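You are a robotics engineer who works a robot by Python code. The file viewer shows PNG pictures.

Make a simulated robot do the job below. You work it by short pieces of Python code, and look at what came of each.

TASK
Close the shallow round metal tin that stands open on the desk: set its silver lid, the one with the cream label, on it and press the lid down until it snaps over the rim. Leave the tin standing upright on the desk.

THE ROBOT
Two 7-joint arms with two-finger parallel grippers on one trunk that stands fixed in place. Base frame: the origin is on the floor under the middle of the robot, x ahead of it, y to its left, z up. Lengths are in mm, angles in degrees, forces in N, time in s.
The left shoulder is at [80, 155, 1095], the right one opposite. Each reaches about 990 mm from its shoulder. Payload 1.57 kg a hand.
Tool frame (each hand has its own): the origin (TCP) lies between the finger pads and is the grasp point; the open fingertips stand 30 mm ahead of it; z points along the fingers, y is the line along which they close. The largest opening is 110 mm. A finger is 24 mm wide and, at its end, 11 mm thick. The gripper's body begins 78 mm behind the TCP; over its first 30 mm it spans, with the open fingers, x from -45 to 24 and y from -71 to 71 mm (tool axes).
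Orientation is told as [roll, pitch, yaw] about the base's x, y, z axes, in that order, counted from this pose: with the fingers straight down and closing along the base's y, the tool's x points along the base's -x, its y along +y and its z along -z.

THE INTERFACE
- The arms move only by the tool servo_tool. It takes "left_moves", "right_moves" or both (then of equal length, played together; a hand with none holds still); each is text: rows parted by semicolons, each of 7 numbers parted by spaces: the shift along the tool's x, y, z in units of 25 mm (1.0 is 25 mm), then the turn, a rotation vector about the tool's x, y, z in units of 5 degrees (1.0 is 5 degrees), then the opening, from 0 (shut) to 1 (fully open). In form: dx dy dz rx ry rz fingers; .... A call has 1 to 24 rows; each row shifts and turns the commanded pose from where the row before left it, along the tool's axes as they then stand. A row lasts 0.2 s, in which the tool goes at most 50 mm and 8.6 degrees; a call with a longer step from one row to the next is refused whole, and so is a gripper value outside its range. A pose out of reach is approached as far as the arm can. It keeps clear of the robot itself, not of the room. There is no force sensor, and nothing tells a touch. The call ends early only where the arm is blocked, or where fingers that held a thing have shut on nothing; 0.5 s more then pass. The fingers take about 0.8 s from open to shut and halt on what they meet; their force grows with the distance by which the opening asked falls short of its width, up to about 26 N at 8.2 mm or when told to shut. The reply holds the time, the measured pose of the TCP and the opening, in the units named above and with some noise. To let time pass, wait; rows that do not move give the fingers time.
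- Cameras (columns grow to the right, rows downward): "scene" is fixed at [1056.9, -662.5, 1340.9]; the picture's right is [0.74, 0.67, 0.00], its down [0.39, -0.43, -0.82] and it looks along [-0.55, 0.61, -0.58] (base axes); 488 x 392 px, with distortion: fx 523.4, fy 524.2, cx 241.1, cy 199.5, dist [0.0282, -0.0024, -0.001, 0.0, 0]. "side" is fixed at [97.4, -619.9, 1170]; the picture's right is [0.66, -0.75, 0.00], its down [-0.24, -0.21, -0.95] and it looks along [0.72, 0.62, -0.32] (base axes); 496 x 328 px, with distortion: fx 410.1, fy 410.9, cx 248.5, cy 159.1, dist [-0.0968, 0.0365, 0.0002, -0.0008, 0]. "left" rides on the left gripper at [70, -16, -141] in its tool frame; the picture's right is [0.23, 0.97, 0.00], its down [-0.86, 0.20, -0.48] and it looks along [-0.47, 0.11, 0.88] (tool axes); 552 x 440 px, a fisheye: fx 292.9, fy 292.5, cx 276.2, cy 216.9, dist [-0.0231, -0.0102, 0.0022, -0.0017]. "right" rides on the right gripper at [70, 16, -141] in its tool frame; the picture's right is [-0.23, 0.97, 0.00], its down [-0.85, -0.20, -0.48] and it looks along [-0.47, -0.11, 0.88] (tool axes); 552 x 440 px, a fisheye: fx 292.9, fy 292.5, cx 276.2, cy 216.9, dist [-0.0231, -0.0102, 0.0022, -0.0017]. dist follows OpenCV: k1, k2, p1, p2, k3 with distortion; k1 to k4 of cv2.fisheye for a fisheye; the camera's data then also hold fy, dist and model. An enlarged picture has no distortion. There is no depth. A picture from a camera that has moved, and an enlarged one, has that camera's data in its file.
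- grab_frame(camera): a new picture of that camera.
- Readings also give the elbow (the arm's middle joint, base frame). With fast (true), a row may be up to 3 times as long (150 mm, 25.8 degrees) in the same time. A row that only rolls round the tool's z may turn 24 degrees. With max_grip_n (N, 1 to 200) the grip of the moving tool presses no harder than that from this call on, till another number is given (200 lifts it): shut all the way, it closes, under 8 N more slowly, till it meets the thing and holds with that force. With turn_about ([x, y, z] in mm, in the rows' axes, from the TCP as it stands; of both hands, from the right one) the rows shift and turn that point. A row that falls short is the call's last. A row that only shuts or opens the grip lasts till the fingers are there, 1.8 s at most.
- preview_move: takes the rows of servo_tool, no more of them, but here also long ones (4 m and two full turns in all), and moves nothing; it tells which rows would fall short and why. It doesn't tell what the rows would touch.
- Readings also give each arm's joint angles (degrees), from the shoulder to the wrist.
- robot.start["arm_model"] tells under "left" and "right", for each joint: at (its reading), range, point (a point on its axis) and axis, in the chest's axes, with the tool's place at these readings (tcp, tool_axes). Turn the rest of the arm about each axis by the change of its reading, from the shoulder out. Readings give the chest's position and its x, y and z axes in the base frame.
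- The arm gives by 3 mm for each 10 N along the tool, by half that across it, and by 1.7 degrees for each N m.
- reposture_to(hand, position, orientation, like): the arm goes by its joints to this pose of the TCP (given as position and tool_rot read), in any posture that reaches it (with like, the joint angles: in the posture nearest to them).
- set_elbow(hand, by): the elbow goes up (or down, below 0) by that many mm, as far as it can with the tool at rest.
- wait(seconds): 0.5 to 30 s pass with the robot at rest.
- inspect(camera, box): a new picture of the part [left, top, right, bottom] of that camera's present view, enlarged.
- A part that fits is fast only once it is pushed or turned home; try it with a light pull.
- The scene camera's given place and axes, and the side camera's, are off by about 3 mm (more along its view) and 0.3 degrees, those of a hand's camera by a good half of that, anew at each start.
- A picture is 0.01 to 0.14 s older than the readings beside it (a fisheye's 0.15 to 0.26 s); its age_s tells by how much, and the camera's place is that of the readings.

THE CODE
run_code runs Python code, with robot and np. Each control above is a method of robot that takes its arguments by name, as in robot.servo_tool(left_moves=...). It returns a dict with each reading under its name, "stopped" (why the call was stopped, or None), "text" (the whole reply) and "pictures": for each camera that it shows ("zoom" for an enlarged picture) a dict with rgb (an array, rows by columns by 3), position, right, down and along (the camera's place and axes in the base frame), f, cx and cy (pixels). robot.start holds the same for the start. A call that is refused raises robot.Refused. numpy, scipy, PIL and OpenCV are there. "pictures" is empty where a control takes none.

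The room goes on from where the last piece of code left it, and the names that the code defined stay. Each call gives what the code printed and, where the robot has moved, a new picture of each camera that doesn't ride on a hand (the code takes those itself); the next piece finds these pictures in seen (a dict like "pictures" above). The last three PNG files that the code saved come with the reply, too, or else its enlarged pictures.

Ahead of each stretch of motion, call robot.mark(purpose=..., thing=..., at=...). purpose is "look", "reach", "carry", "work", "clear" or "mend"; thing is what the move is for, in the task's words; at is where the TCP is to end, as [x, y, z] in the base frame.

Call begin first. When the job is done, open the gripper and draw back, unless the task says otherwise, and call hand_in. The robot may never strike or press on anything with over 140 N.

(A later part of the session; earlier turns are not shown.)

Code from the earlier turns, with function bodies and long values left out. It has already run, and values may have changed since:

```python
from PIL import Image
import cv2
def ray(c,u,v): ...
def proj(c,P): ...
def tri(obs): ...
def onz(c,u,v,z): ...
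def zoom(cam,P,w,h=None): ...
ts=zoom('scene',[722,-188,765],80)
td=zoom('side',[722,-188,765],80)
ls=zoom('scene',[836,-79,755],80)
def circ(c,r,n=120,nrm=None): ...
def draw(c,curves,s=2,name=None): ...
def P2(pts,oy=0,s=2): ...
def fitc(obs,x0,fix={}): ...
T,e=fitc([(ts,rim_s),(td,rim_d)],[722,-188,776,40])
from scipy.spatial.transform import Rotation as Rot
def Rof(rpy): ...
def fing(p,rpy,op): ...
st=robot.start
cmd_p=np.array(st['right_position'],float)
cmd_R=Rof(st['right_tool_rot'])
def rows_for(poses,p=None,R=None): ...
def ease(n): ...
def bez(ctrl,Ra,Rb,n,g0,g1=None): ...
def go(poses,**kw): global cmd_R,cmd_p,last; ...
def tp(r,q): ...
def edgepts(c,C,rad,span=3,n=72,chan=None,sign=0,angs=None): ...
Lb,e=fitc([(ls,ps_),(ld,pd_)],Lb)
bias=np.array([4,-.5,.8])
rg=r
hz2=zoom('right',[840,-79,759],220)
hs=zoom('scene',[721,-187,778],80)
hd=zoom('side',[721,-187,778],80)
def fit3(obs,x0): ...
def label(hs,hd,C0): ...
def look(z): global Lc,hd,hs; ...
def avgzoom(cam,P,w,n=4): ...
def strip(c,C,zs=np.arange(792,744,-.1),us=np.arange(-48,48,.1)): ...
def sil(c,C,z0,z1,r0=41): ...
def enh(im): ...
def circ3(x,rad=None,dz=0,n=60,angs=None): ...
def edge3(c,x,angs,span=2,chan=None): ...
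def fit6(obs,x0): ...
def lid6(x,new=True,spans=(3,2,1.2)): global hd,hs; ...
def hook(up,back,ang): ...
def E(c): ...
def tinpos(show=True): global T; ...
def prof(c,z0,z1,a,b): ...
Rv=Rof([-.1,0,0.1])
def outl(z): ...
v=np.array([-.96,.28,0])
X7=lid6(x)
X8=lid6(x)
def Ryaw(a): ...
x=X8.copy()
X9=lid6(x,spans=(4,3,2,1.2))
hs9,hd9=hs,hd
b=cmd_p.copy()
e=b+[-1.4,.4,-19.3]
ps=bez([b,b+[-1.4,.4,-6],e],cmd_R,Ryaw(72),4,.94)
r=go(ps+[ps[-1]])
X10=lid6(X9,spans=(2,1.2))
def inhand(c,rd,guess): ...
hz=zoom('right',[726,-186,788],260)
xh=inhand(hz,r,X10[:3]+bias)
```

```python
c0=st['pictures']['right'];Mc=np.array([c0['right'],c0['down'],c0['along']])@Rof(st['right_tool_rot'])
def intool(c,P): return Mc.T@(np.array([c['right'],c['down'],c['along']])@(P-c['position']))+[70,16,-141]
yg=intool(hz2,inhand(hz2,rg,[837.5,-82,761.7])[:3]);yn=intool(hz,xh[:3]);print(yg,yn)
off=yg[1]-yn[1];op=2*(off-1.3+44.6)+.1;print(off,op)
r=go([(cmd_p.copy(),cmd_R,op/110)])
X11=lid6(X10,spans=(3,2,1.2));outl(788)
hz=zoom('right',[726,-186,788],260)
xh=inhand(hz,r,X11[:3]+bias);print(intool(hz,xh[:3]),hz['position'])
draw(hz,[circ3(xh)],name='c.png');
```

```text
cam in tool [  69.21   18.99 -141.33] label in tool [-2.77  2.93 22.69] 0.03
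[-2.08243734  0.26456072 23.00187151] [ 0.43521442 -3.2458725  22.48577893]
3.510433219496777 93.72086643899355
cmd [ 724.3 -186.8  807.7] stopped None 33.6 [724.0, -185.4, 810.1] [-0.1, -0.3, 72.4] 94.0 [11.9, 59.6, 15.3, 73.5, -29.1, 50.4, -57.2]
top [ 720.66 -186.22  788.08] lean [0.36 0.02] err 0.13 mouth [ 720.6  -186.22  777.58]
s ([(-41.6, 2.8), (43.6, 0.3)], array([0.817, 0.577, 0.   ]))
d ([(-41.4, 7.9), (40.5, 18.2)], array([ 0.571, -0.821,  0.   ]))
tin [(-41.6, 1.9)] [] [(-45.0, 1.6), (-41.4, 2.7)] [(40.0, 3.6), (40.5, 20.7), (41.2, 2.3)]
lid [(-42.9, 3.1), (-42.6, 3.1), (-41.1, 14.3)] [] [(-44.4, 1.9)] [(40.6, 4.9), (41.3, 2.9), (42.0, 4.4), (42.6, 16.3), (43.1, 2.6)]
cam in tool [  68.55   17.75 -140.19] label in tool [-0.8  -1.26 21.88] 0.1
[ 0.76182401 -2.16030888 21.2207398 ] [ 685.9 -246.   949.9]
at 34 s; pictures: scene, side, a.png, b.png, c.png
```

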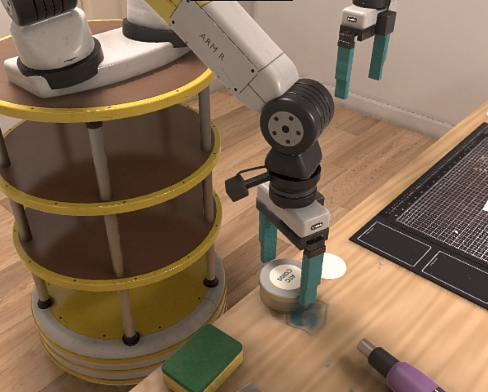

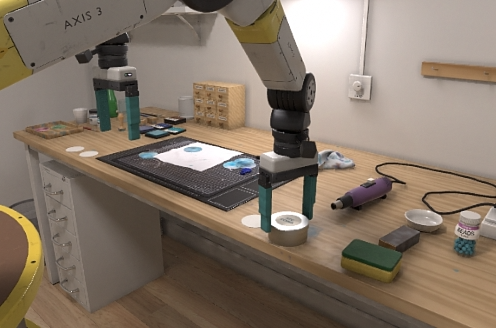

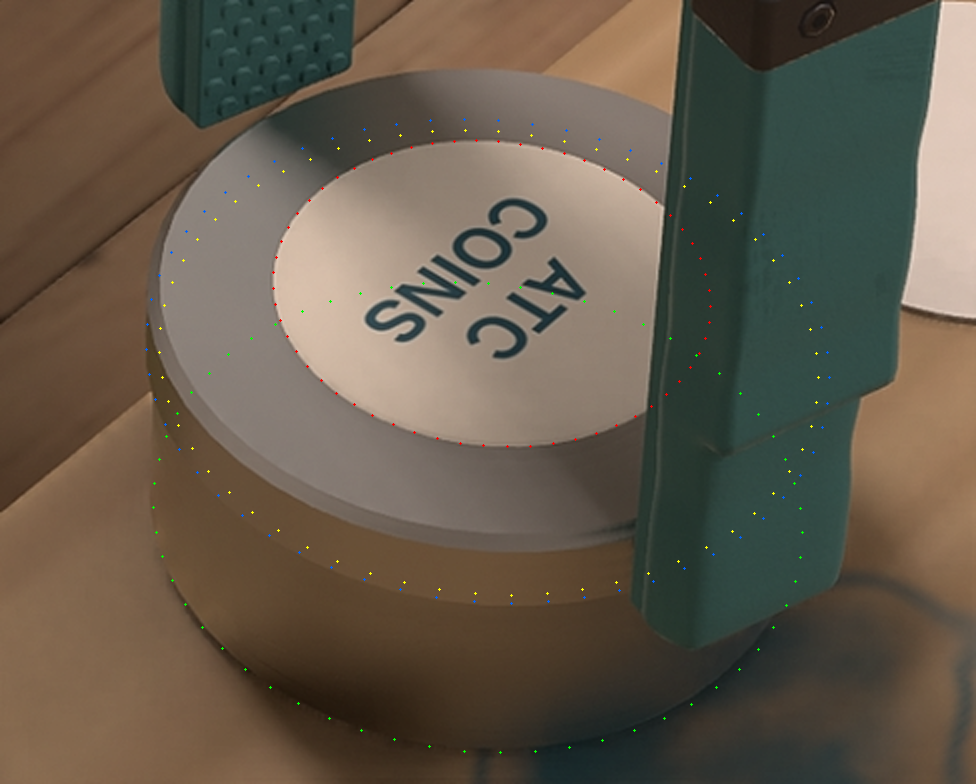

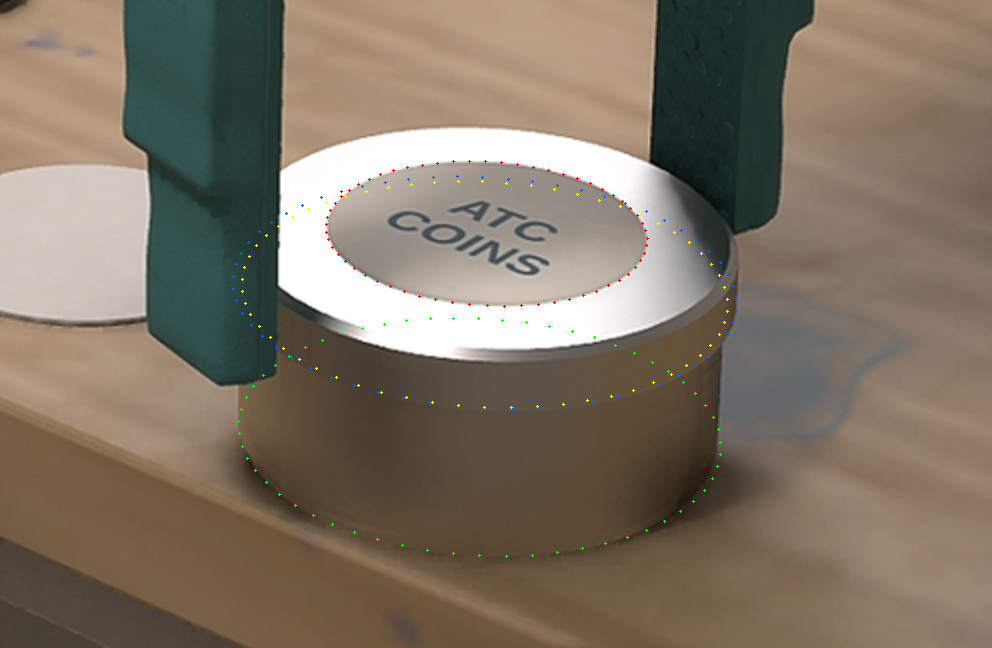

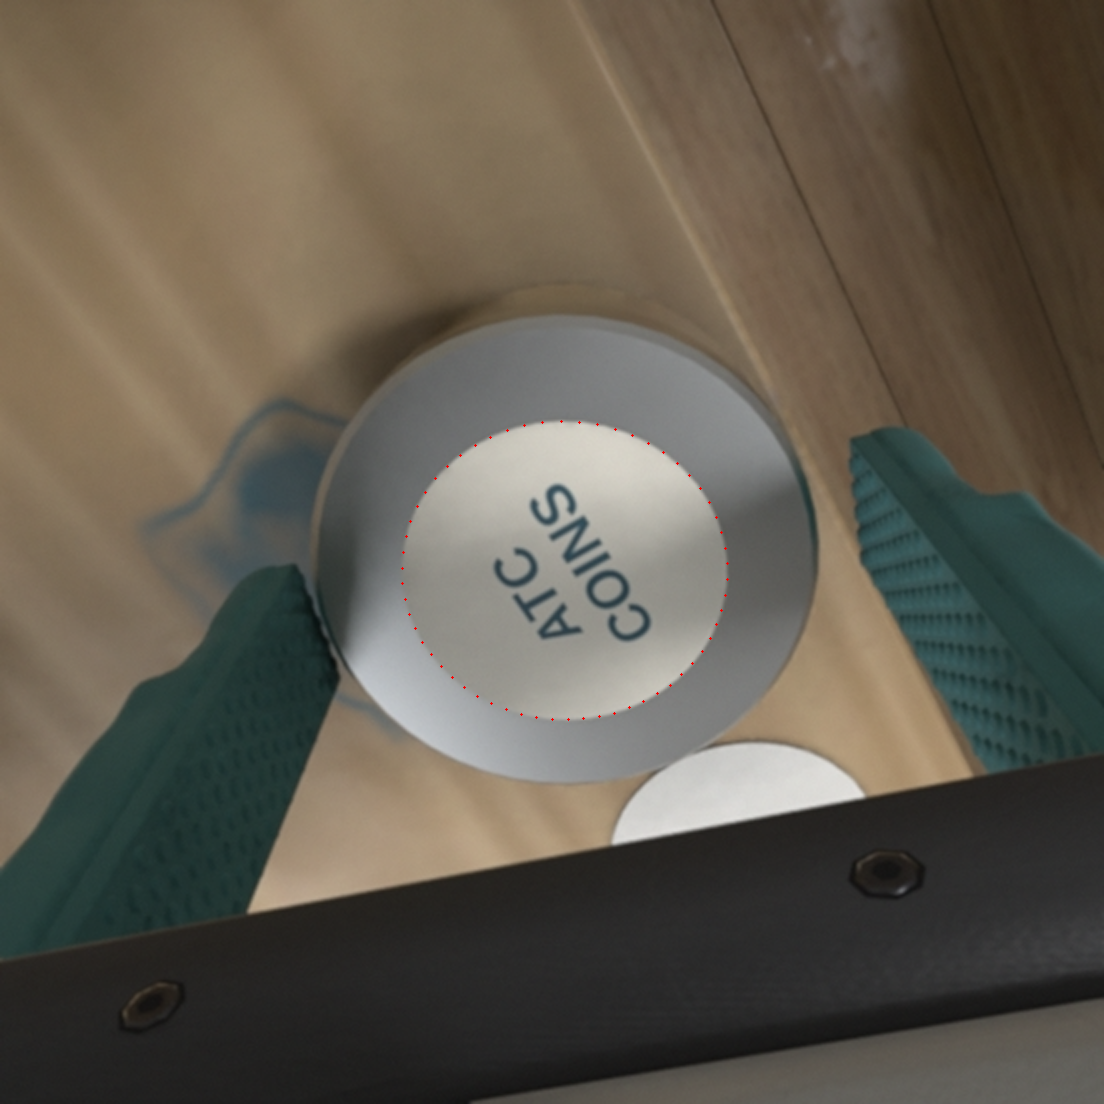

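```python
T[:2]+=-.3*np.array([.817,.577])-.42*np.array([.571,-.821]);print(T);outl(788)
ty=cmd_R[:,1];b=cmd_p.copy()
r=go([(b+.7*ty+[0,0,.8],cmd_R,op/110),(b+.7*ty+[0,0,1.2],cmd_R,op/110),(b-1.5*ty+[0,0,1.5],cmd_R,op/110)])
X12=lid6(X11,spans=(3,2,1.2));outl(788)
hz=zoom('right',[726,-186,788],260)
xh=inhand(hz,r,X12[:3]+bias);print(intool(hz,xh[:3]),hz['position'])
```

```text
[ 720.21508    -185.92828     777.16394033   41.13408227]
tin [(-41.4, 2.0)] [] [(-44.6, 1.6), (-40.9, 3.0)] [(40.4, 3.6), (40.9, 20.7), (41.6, 2.3)]
lid [(-42.7, 2.8), (-42.3, 2.9), (-40.9, 15.6)] [] [(-44.0, 1.9)] [(41.0, 4.6), (41.7, 2.9), (42.4, 4.4), (43.0, 16.5), (43.5, 2.6)]
cmd [ 725.7 -187.3  809.2] stopped None 34.6 [726.1, -185.9, 811.6] [-0.1, -0.3, 72.4] 94.0 [11.9, 59.9, 15.4, 72.6, -29.0, 51.0, -57.5]
top [ 720.67 -186.21  788.08] lean [0.37 0.01] err 0.11 mouth [ 720.6  -186.21  777.58]
s ([(-41.4, 3.2), (40.9, 0.3)], array([0.817, 0.577, 0.   ]))
d ([(-40.9, 9.6), (40.9, 18.1)], array([ 0.572, -0.82 ,  0.   ]))
tin [(-41.4, 2.3)] [] [(-44.4, 1.5), (-42.9, 1.6), (-41.0, 4.6)] [(40.4, 3.6), (40.9, 20.6), (41.6, 2.4)]
lid [(-42.7, 2.9), (-42.3, 2.9), (-40.9, 15.7)] [] [(-41.1, 2.3)] [(40.9, 1.7), (41.7, 2.3), (42.4, 4.7), (43.0, 16.8), (43.5, 2.8)]
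cam in tool [  70.06   16.22 -140.6 ] label in tool [ 0.17 -0.87 21.7 ] 0.11
[ 0.2182639  -0.22827536 21.43234418] [ 689.  -248.4  951.8]
at 35 s; pictures: scene, side, a.png, b.png
```

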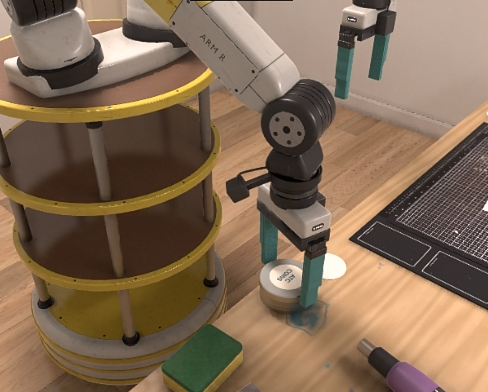

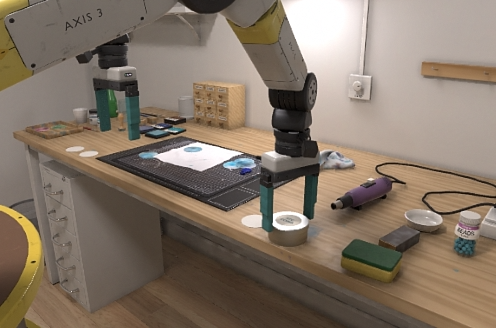

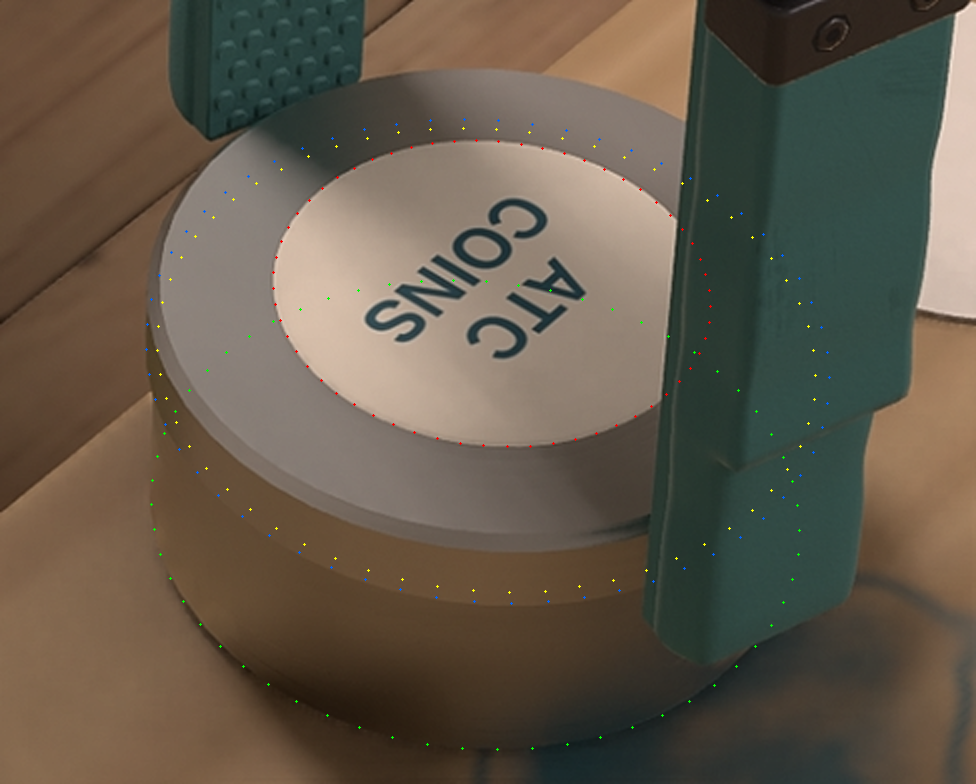

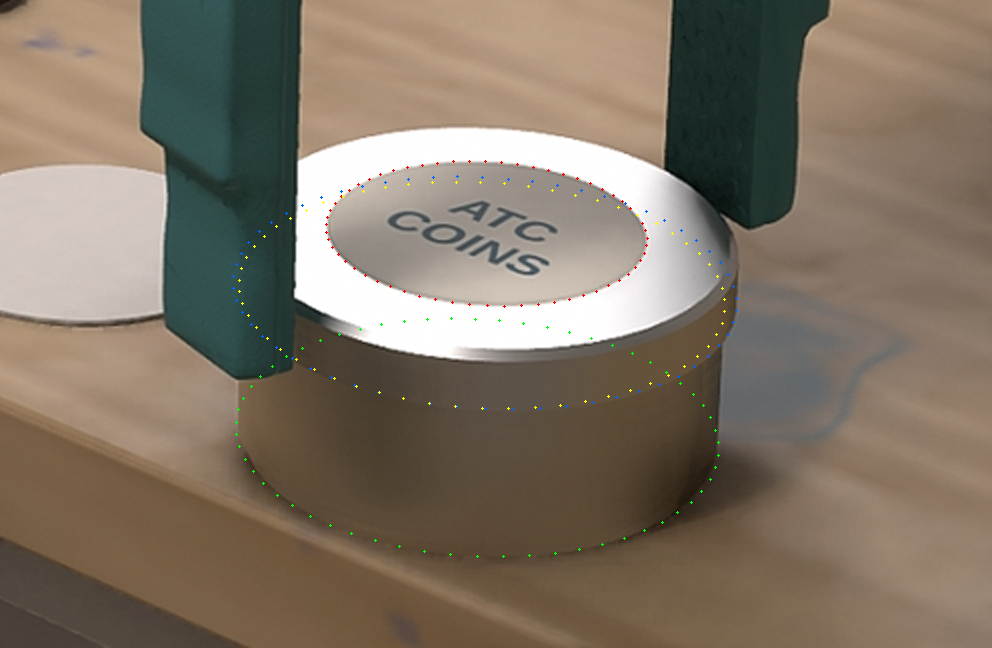

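```python
b=cmd_p.copy()
r=go([(b+1.9*ty,cmd_R,op/110),(b+2.65*ty+[0,0,.3],cmd_R,op/110),(b+2.65*ty+[0,0,.6],cmd_R,op/110),(b+.3*ty+[0,0,.8],cmd_R,op/110)])
X12=lid6(X11,spans=(3,2,1.2));outl(788)
hz=zoom('right',[726,-186,788],260)
xh=inhand(hz,r,X12[:3]+bias);print(intool(hz,xh[:3]),hz['position'])
```

```text
cmd [ 725.4 -187.2  810. ] stopped None 35.7 [726.0, -186.9, 811.9] [-0.1, -0.3, 72.4] 94.0 [11.9, 59.7, 15.4, 73.0, -29.0, 50.9, -57.4]
top [ 720.67 -186.21  788.08] lean [0.36 0.02] err 0.12 mouth [ 720.6  -186.22  777.58]
s ([(-41.4, 3.3), (40.7, 0.3)], array([0.817, 0.577, 0.   ]))
d ([(-40.9, 11.3), (40.9, 18.1)], array([ 0.572, -0.82 ,  0.   ]))
tin [(-41.4, 2.3)] [] [(-43.5, 1.5), (-42.5, 1.7), (-41.0, 6.0)] [(40.4, 3.7), (40.9, 20.8), (41.6, 2.5)]
lid [(-42.7, 2.8), (-42.3, 2.8), (-40.9, 15.6)] [] [(-42.1, 2.0)] [(40.0, 3.5), (41.1, 2.0), (41.8, 2.6), (42.4, 4.6), (43.0, 16.8), (43.5, 2.6)]
cam in tool [  69.12   17.25 -141.59] label in tool [-0.12 -2.22 22.28] 0.14
[ 0.43077281 -2.35972115 22.88385643] [ 688.2 -248.2  953.1]
at 36 s; pictures: scene, side, a.png, b.png
```

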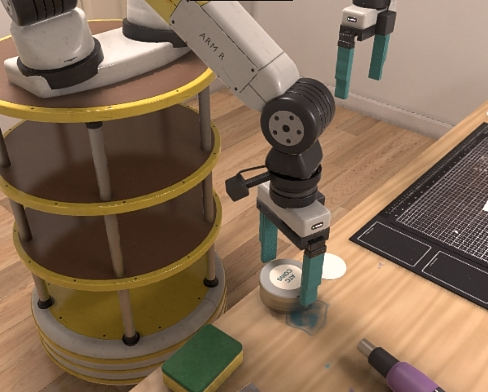

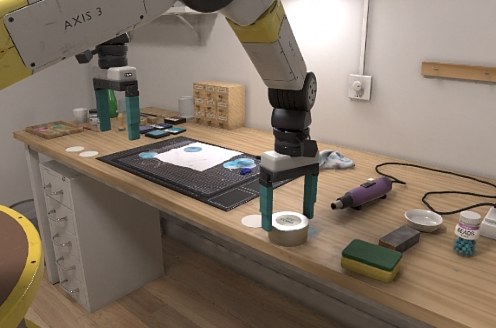

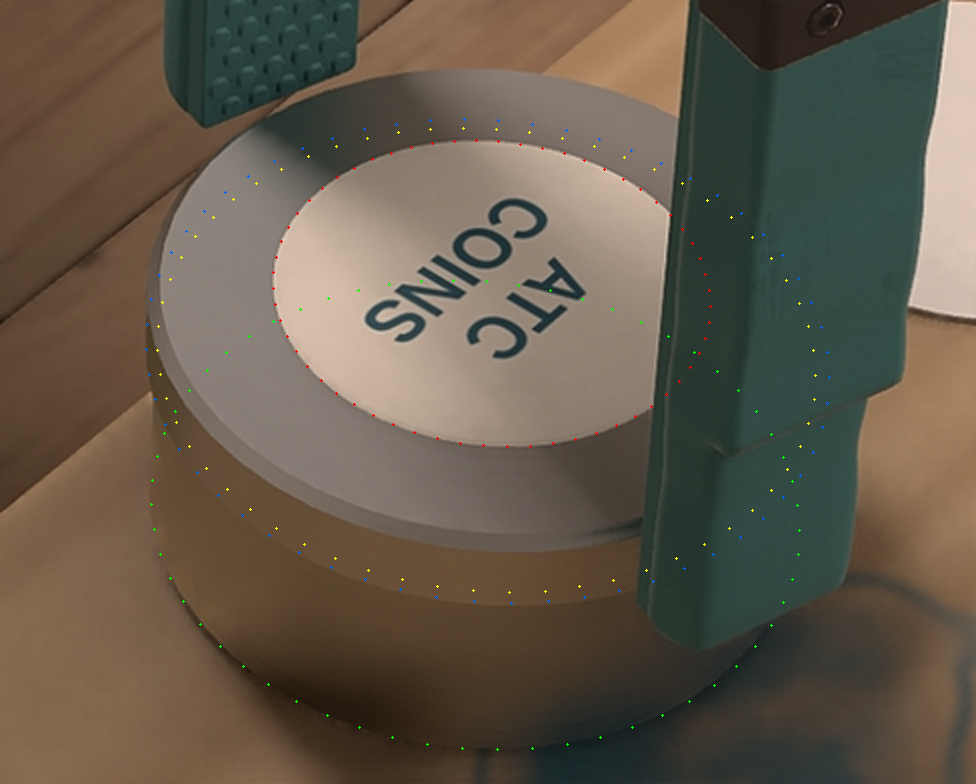

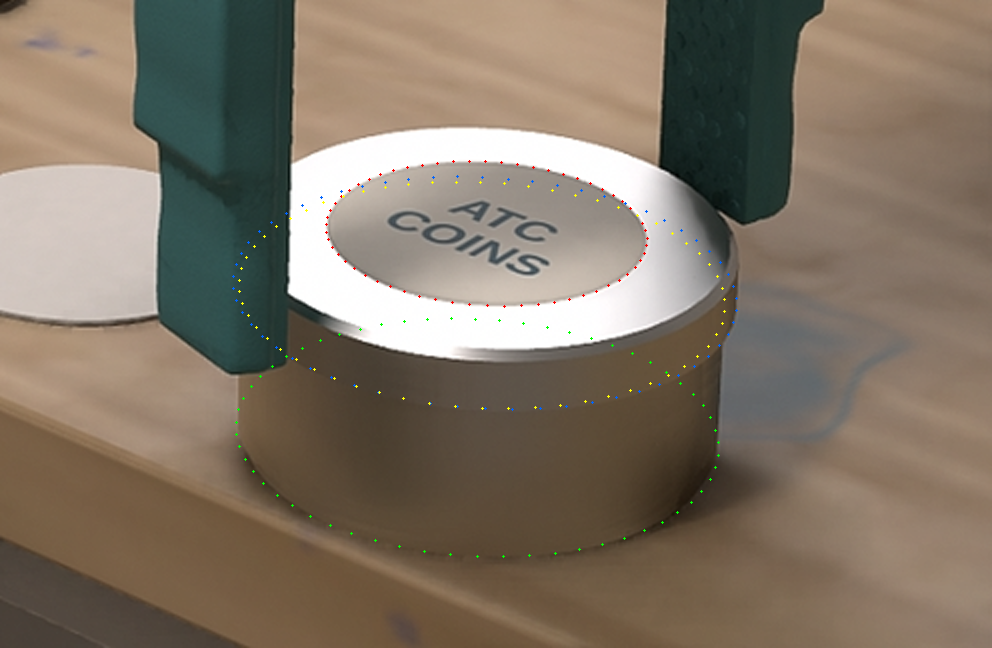

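```python
b=cmd_p.copy()
r=go([(b+1.8*ty,cmd_R,op/110),(b+2.55*ty+[0,0,.3],cmd_R,op/110),(b+2.55*ty+[0,0,.3],cmd_R,op/110)])
X12=lid6(X11,spans=(3,2,1.2));outl(788)
hz=zoom('right',[726,-186,788],260)
xh=inhand(hz,r,X12[:3]+bias);print(intool(hz,xh[:3]),hz['position'])
```

```text
cmd [ 723.  -186.4  810.3] stopped None 36.4 [722.0, -185.1, 810.9] [-0.2, -0.3, 72.4] 94.0 [11.9, 59.2, 15.3, 73.9, -29.1, 50.3, -57.1]
top [ 719.89 -186.07  788.12] lean [0.36 0.02] err 0.12 mouth [ 719.82 -186.07  777.62]
s ([(-41.5, 3.3), (43.6, 0.3)], array([0.817, 0.577, 0.   ]))
d ([(-41.0, 9.2), (40.8, 17.4)], array([ 0.572, -0.82 ,  0.   ]))
tin [(-41.5, 2.7)] [] [(-41.0, 4.8)] [(40.3, 3.5), (40.8, 20.4), (41.5, 2.2)]
lid [(-43.1, 3.2), (-42.7, 3.5), (-41.4, 13.2)] [] [(-44.6, 1.6)] [(40.5, 4.9), (41.2, 3.2), (41.8, 4.4), (42.4, 14.2), (43.1, 1.5)]
cam in tool [  70.01   15.87 -143.22] label in tool [ 0.75 -3.12 20.67] 0.1
[ 0.64743678 -2.25435454 22.93578446] [ 685.  -247.6  953.7]
at 36 s; pictures: scene, side, a.png, b.png
```

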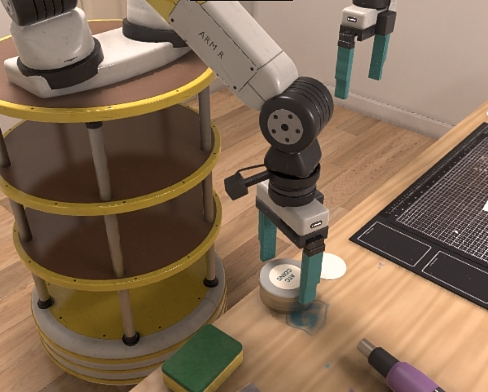

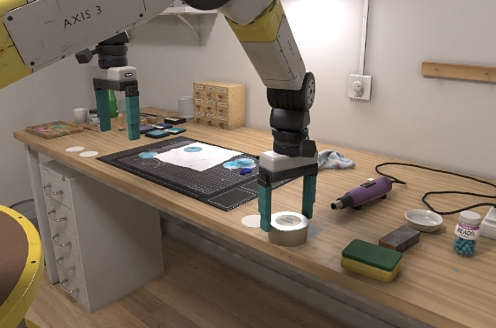

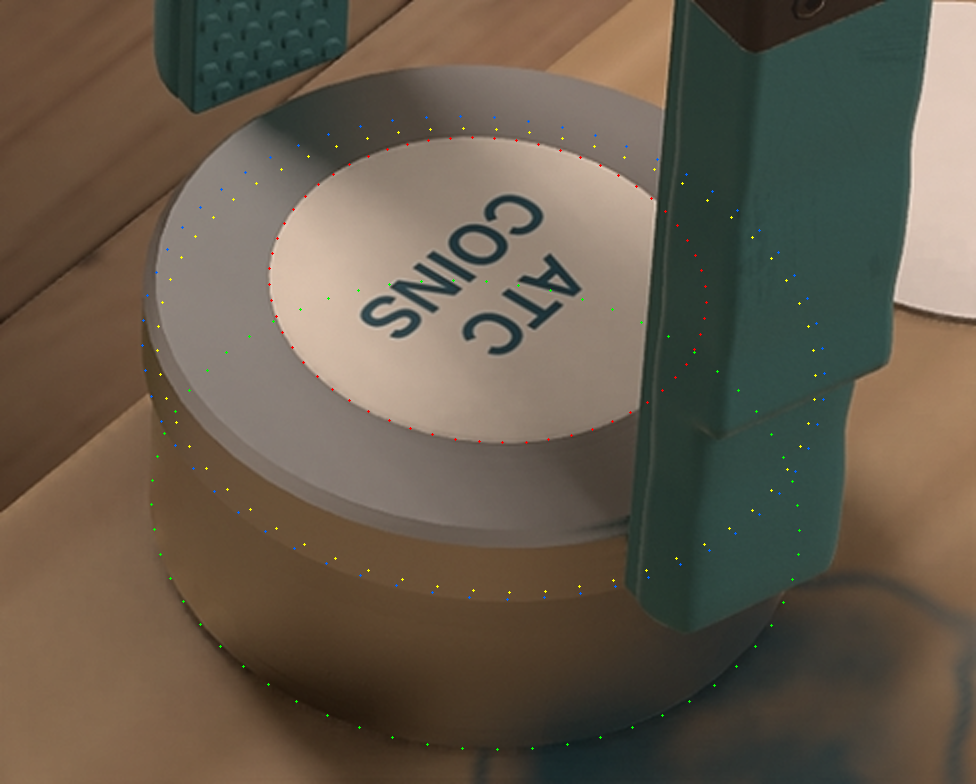

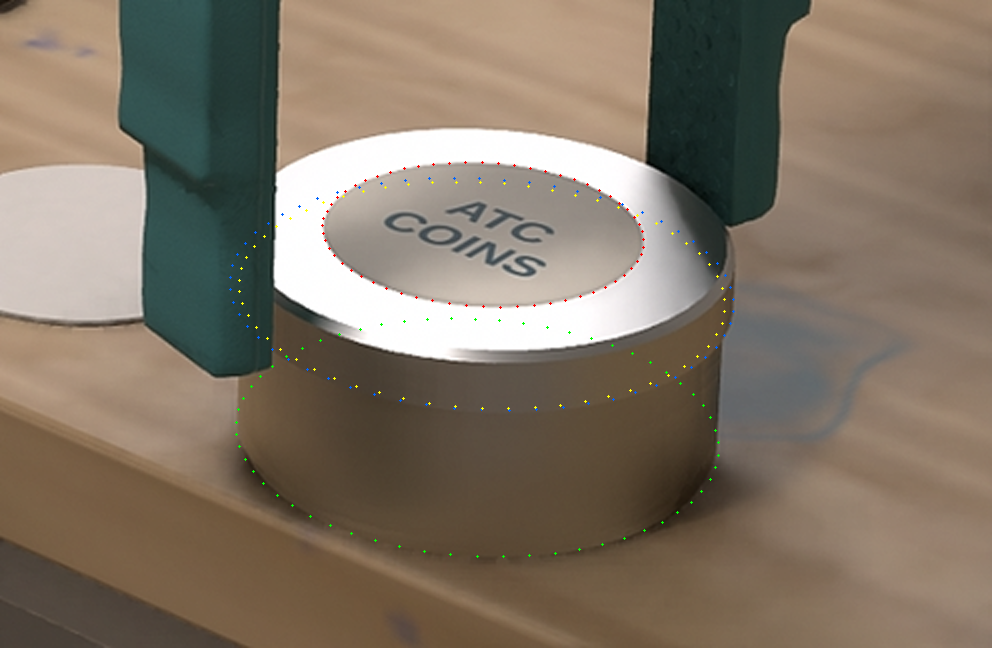

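```python
robot.mark(purpose='reach',thing='top of the lid, to press it',at=[724.0,-186.5,826.0])
b=cmd_p.copy();e=b-2.5*ty+[0,0,14.5]
r=go([(b-2*ty+[0,0,.5],cmd_R,op/110),(b-2.5*ty+[0,0,5],cmd_R,op/110),(b-2.5*ty+[0,0,12],cmd_R,op/110),(e,cmd_R,op/110),(e,cmd_R,.42)])
X13=lid6(X12,spans=(2,1.2));outl(788)
```

```text
cmd [ 725.4 -187.2  824.8] stopped None 38.1 [723.9, -186.3, 825.6] [0.0, -0.3, 72.4] 45.9 [11.9, 58.3, 15.7, 73.2, -28.6, 52.1, -57.6]
top [ 719.75 -185.99  788.08] lean [ 0.37 -0.04] err 0.12 mouth [ 719.68 -185.98  777.58]
s ([(-41.5, 3.6), (41.0, 7.5)], array([0.817, 0.577, 0.   ]))
d ([(-41.0, 12.5), (40.8, 18.3)], array([ 0.572, -0.82 ,  0.   ]))
tin [(-41.5, 3.0)] [(39.1, 2.1), (40.4, 1.9), (41.0, 6.9)] [(-41.5, 3.6), (-41.0, 16.2)] [(40.3, 3.6), (40.8, 21.4), (41.5, 2.4)]
lid [(-43.2, 3.2), (-42.8, 3.2), (-41.4, 15.5)] [(40.5, 4.2), (42.4, 10.4), (42.9, 1.6)] [(-43.2, 2.7), (-42.6, 25.6), (-41.5, 5.9), (-40.9, 12.0), (-40.6, 10.9), (-40.3, 10.5)] [(40.5, 17.2), (41.7, 5.4), (42.3, 14.2), (42.9, 1.9)]
at 38 s; pictures: scene, side, a.png, b.png
```

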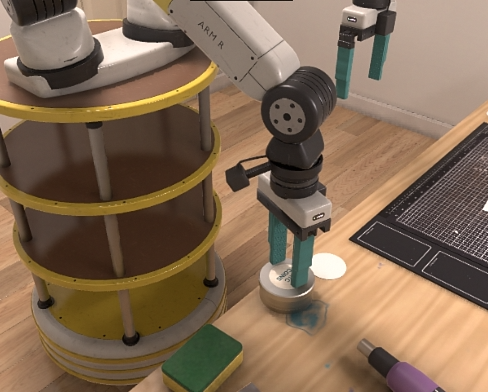

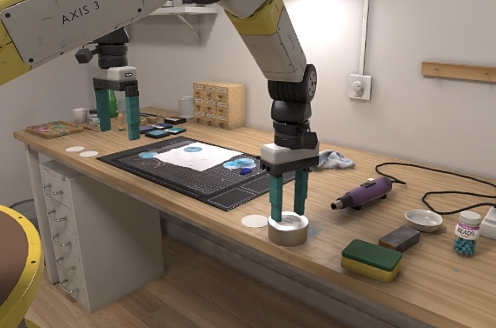

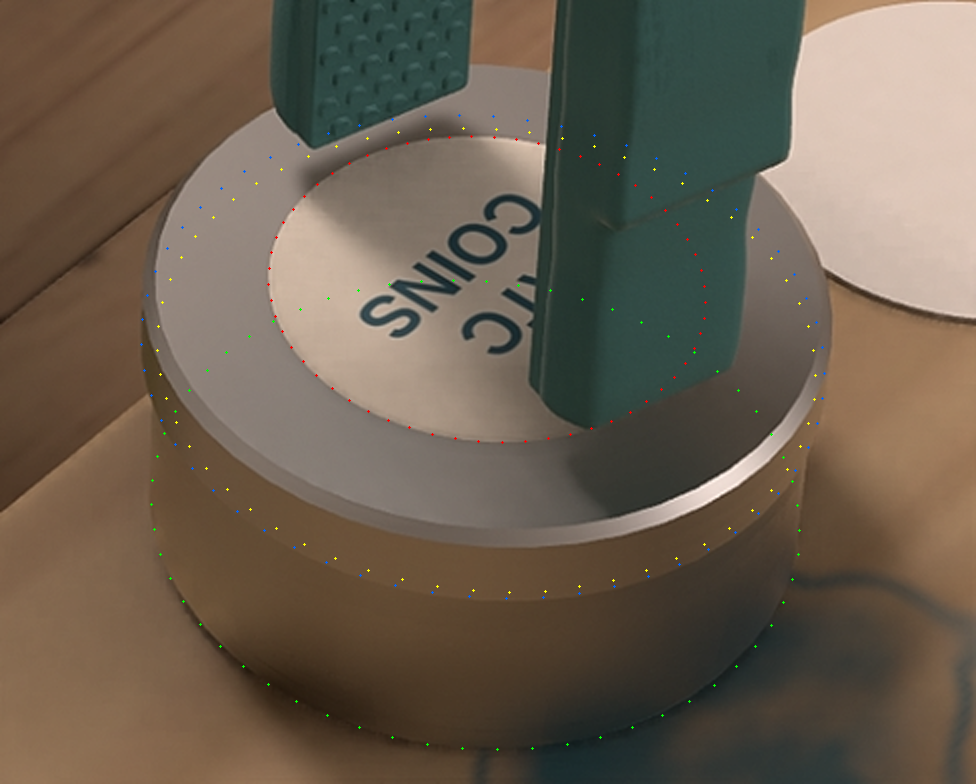

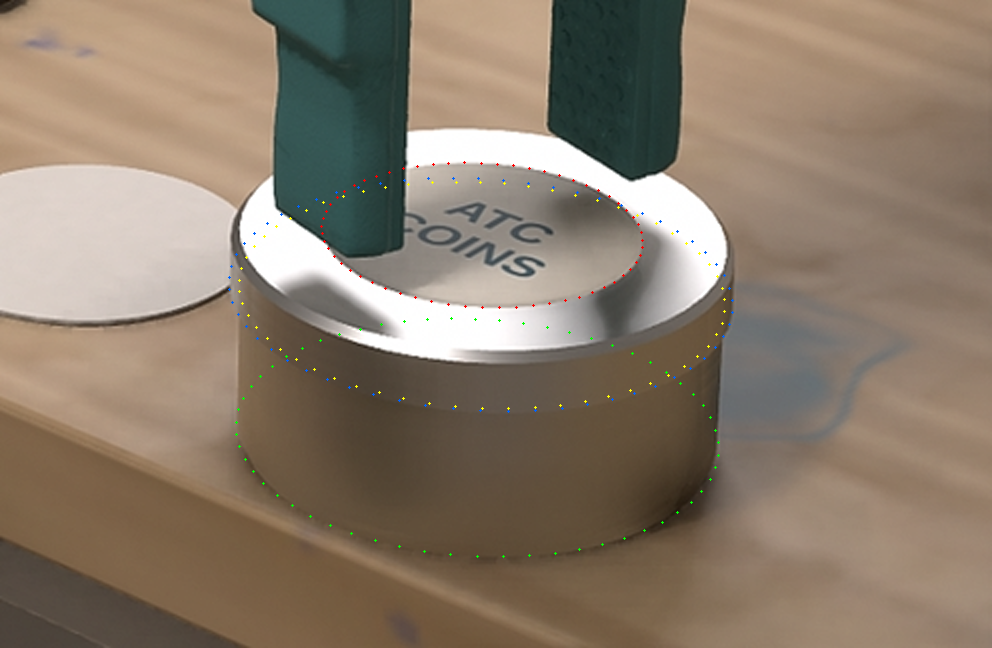

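```python
robot.mark(purpose='work',thing='press the lid down until it snaps over the rim',at=[724.0,-186.5,811.0])
b=cmd_p.copy();Rp=cmd_R.copy();top=b.copy()
r=go([(b-[0,0,z],Rp,.42) for z in(3.5,7,10.5,14,17.5,21,23.7,25,25)])
x=X13.copy();x[2]=r['right_position'][2]-30.8
X14=lid6(x);outl(X14[2])
```

```text
cmd [ 725.4 -187.2  799.8] stopped None 40.0 [724.8, -185.7, 818.5] [0.2, 0.0, 72.3] 45.9 [11.8, 59.8, 15.4, 71.8, -28.6, 52.2, -57.9]
top [ 720.47 -185.97  787.68] lean [0.45 0.02] err 0.13 mouth [ 720.39 -185.97  777.18]
s ([(-41.0, 3.3), (41.5, 7.4)], array([0.817, 0.577, 0.   ]))
d ([(-40.7, 12.9), (41.1, 20.1)], array([ 0.572, -0.82 ,  0.   ]))
tin [(-41.1, 3.1)] [(39.8, 2.0), (40.9, 2.0), (41.5, 8.1)] [(-41.2, 2.2), (-40.7, 15.0)] [(40.6, 3.7), (41.1, 23.1), (41.8, 2.6)]
lid [(-42.7, 3.0), (-42.3, 3.3), (-40.9, 15.1)] [(41.2, 4.6), (42.6, 2.5), (43.1, 11.0), (43.5, 2.3)] [(-42.9, 2.8), (-42.2, 22.8), (-41.1, 6.0), (-40.3, 11.3)] [(40.2, 8.9), (40.8, 16.0), (42.1, 4.9), (42.6, 15.6), (43.3, 2.1)]
at 40 s; pictures: scene, side, a.png, b.png
```

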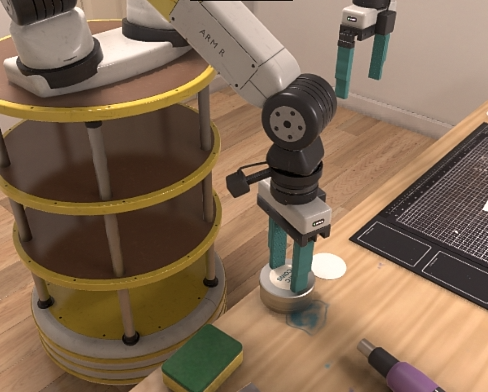

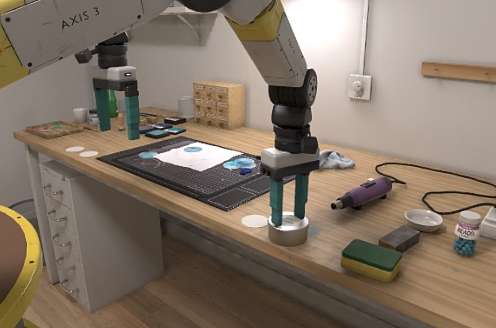

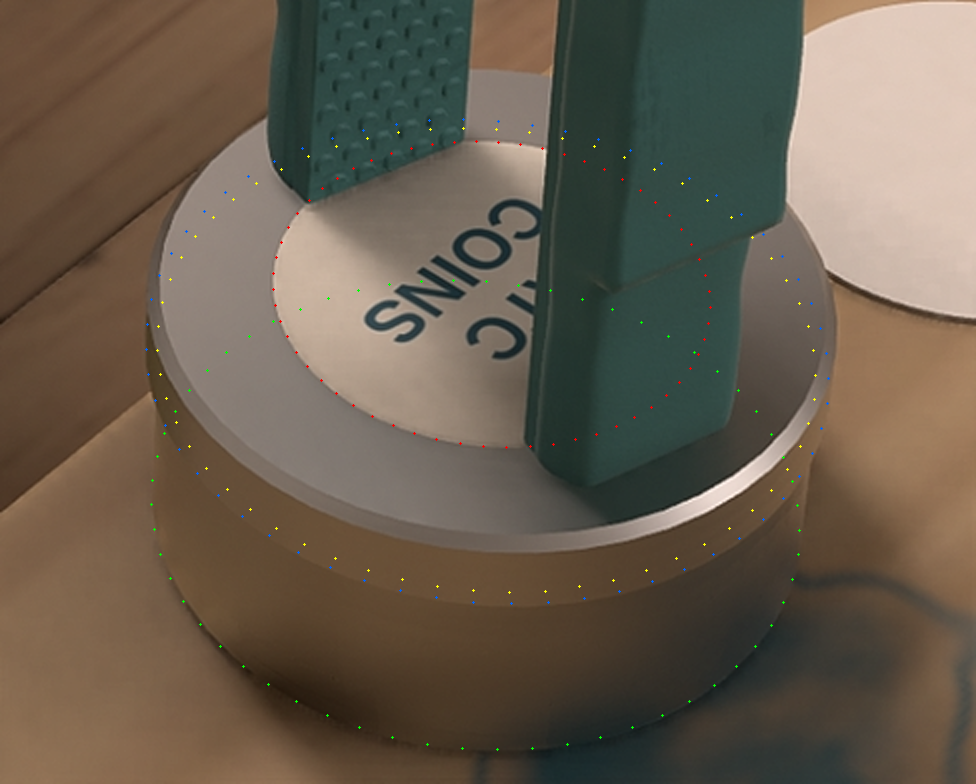

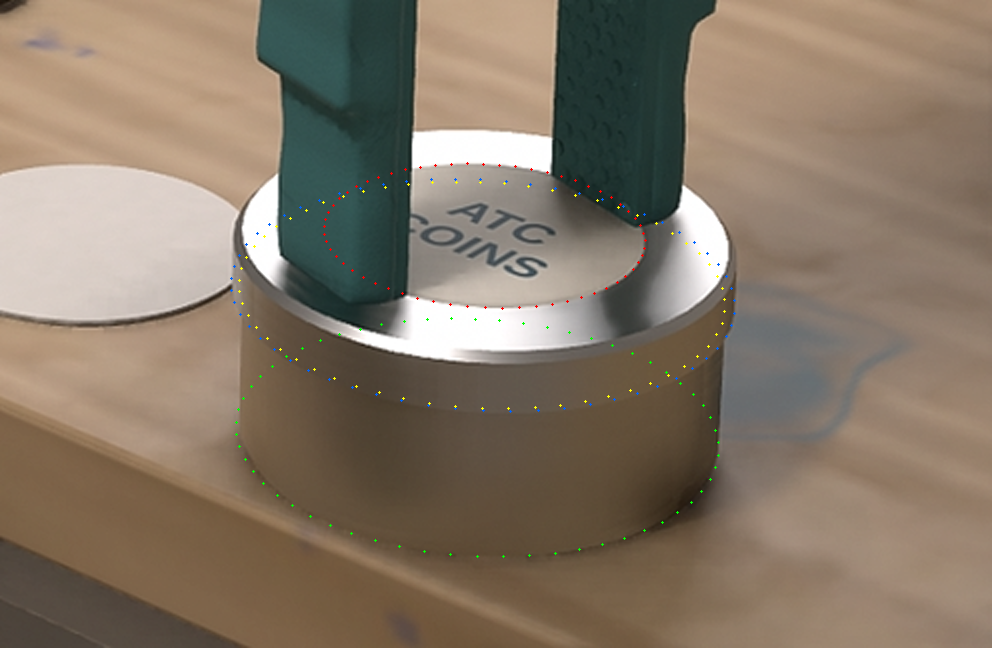

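```python
def polar(c,C,r0,r1,step=.1,n=1440):
    a=np.radians(np.arange(n)*360/n);rr=np.arange(r1,r0,-step)
    P=np.array(C)+rr[:,None,None]*np.stack([np.cos(a),np.sin(a),0*a],1)[None]
    X=P-c['position'];u=c['f']*(X@c['right'])/(X@c['along'])+c['cx'];w=c['f']*(X@c['down'])/(X@c['along'])+c['cy']
    return cv2.remap(c['rgb'],u.astype('f4'),w.astype('f4'),cv2.INTER_CUBIC)
T0=[721.26,-187.39,777.16]
Image.fromarray(np.vstack([polar(ts,T0,38,44,.025),polar(td,T0,38,44,.025),polar(ls,Lb[:3],38,44,.025)])).save('a.png')
def topview(c,C,h=60,s=.15):
    g=np.arange(-h,h,s);P=np.array(C)+(-g)[:,None,None]*np.array([1,0,0.])+(-g)[None,:,None]*np.array([0,1,0.])
    X=P-c['position'];u=c['f']*(X@c['right'])/(X@c['along'])+c['cx'];w=c['f']*(X@c['down'])/(X@c['along'])+c['cy']
    return cv2.remap(c['rgb'],u.astype('f4'),w.astype('f4'),cv2.INTER_CUBIC)
Image.fromarray(np.hstack([topview(ts,T0),topview(hs9,X9[:3])])).save('b.png')
```

```text
at 40 s; pictures: a.png, b.png
```

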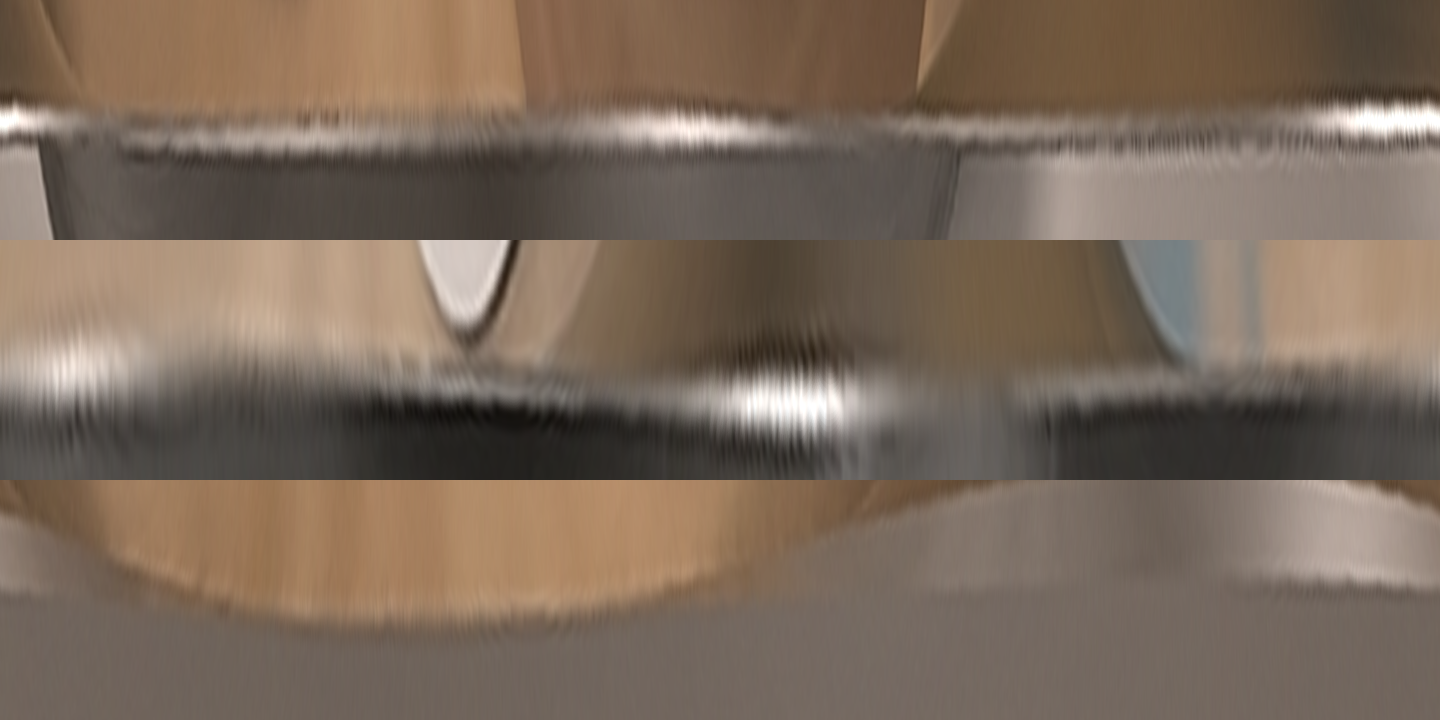

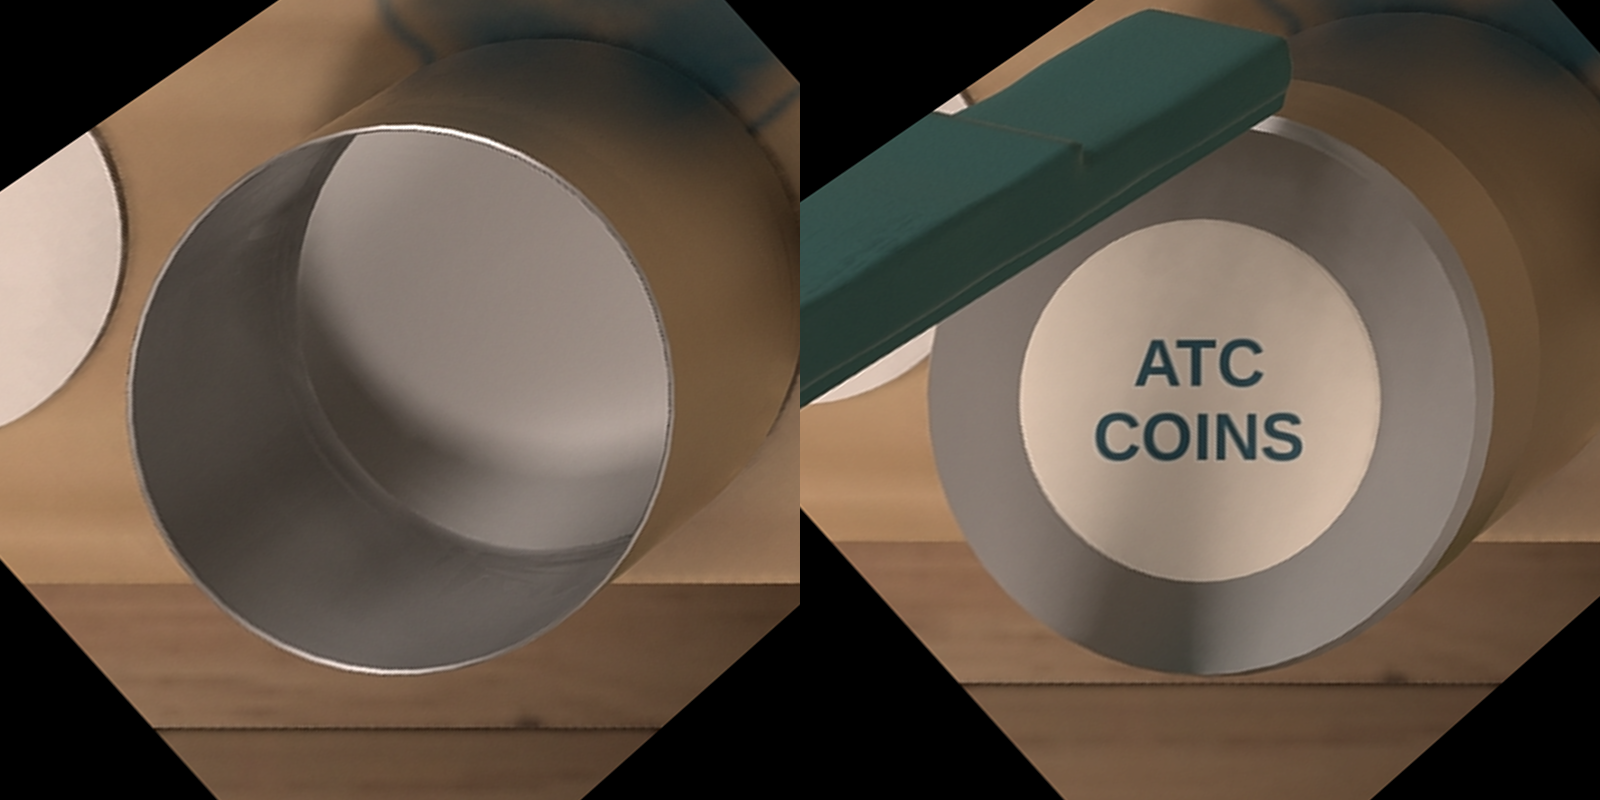

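```python
b=cmd_p.copy()
r=go([(b-[0,0,z],Rp,.42) for z in(1.3,2.8,4.3,5.8,7.1,8,8,8)])
x=X13.copy();x[2]=r['right_position'][2]-30.8
X15=lid6(x);outl(X15[2])
```

```text
cmd [ 725.4 -187.2  791.8] stopped None 41.7 [726.6, -185.0, 818.2] [0.1, 0.1, 72.2] 45.9 [11.6, 60.2, 15.3, 71.2, -28.7, 52.4, -57.9]
top [ 722.09 -185.86  787.54] lean [0.38 0.08] err 0.17 mouth [ 722.02 -185.87  777.04]
s ([(-39.9, 3.5), (42.7, 7.5)], array([0.817, 0.577, 0.   ]))
d ([(-39.8, 11.4), (41.9, 19.0)], array([ 0.572, -0.82 ,  0.   ]))
tin [(-39.9, 2.9)] [(42.2, 2.5), (42.7, 7.8)] [(-40.5, 2.9), (-39.8, 13.5)] [(41.2, 2.5), (41.9, 20.2), (42.5, 3.2)]
lid [(-41.3, 2.8), (-41.0, 2.6)] [(42.8, 4.3), (44.5, 10.9), (45.0, 2.2)] [(-41.8, 4.0), (-41.3, 24.5), (-40.1, 5.6)] [(40.7, 9.5), (41.4, 12.3), (42.8, 4.6), (43.5, 14.4), (44.0, 2.2)]
at 42 s; pictures: scene, side, a.png, b.png
```

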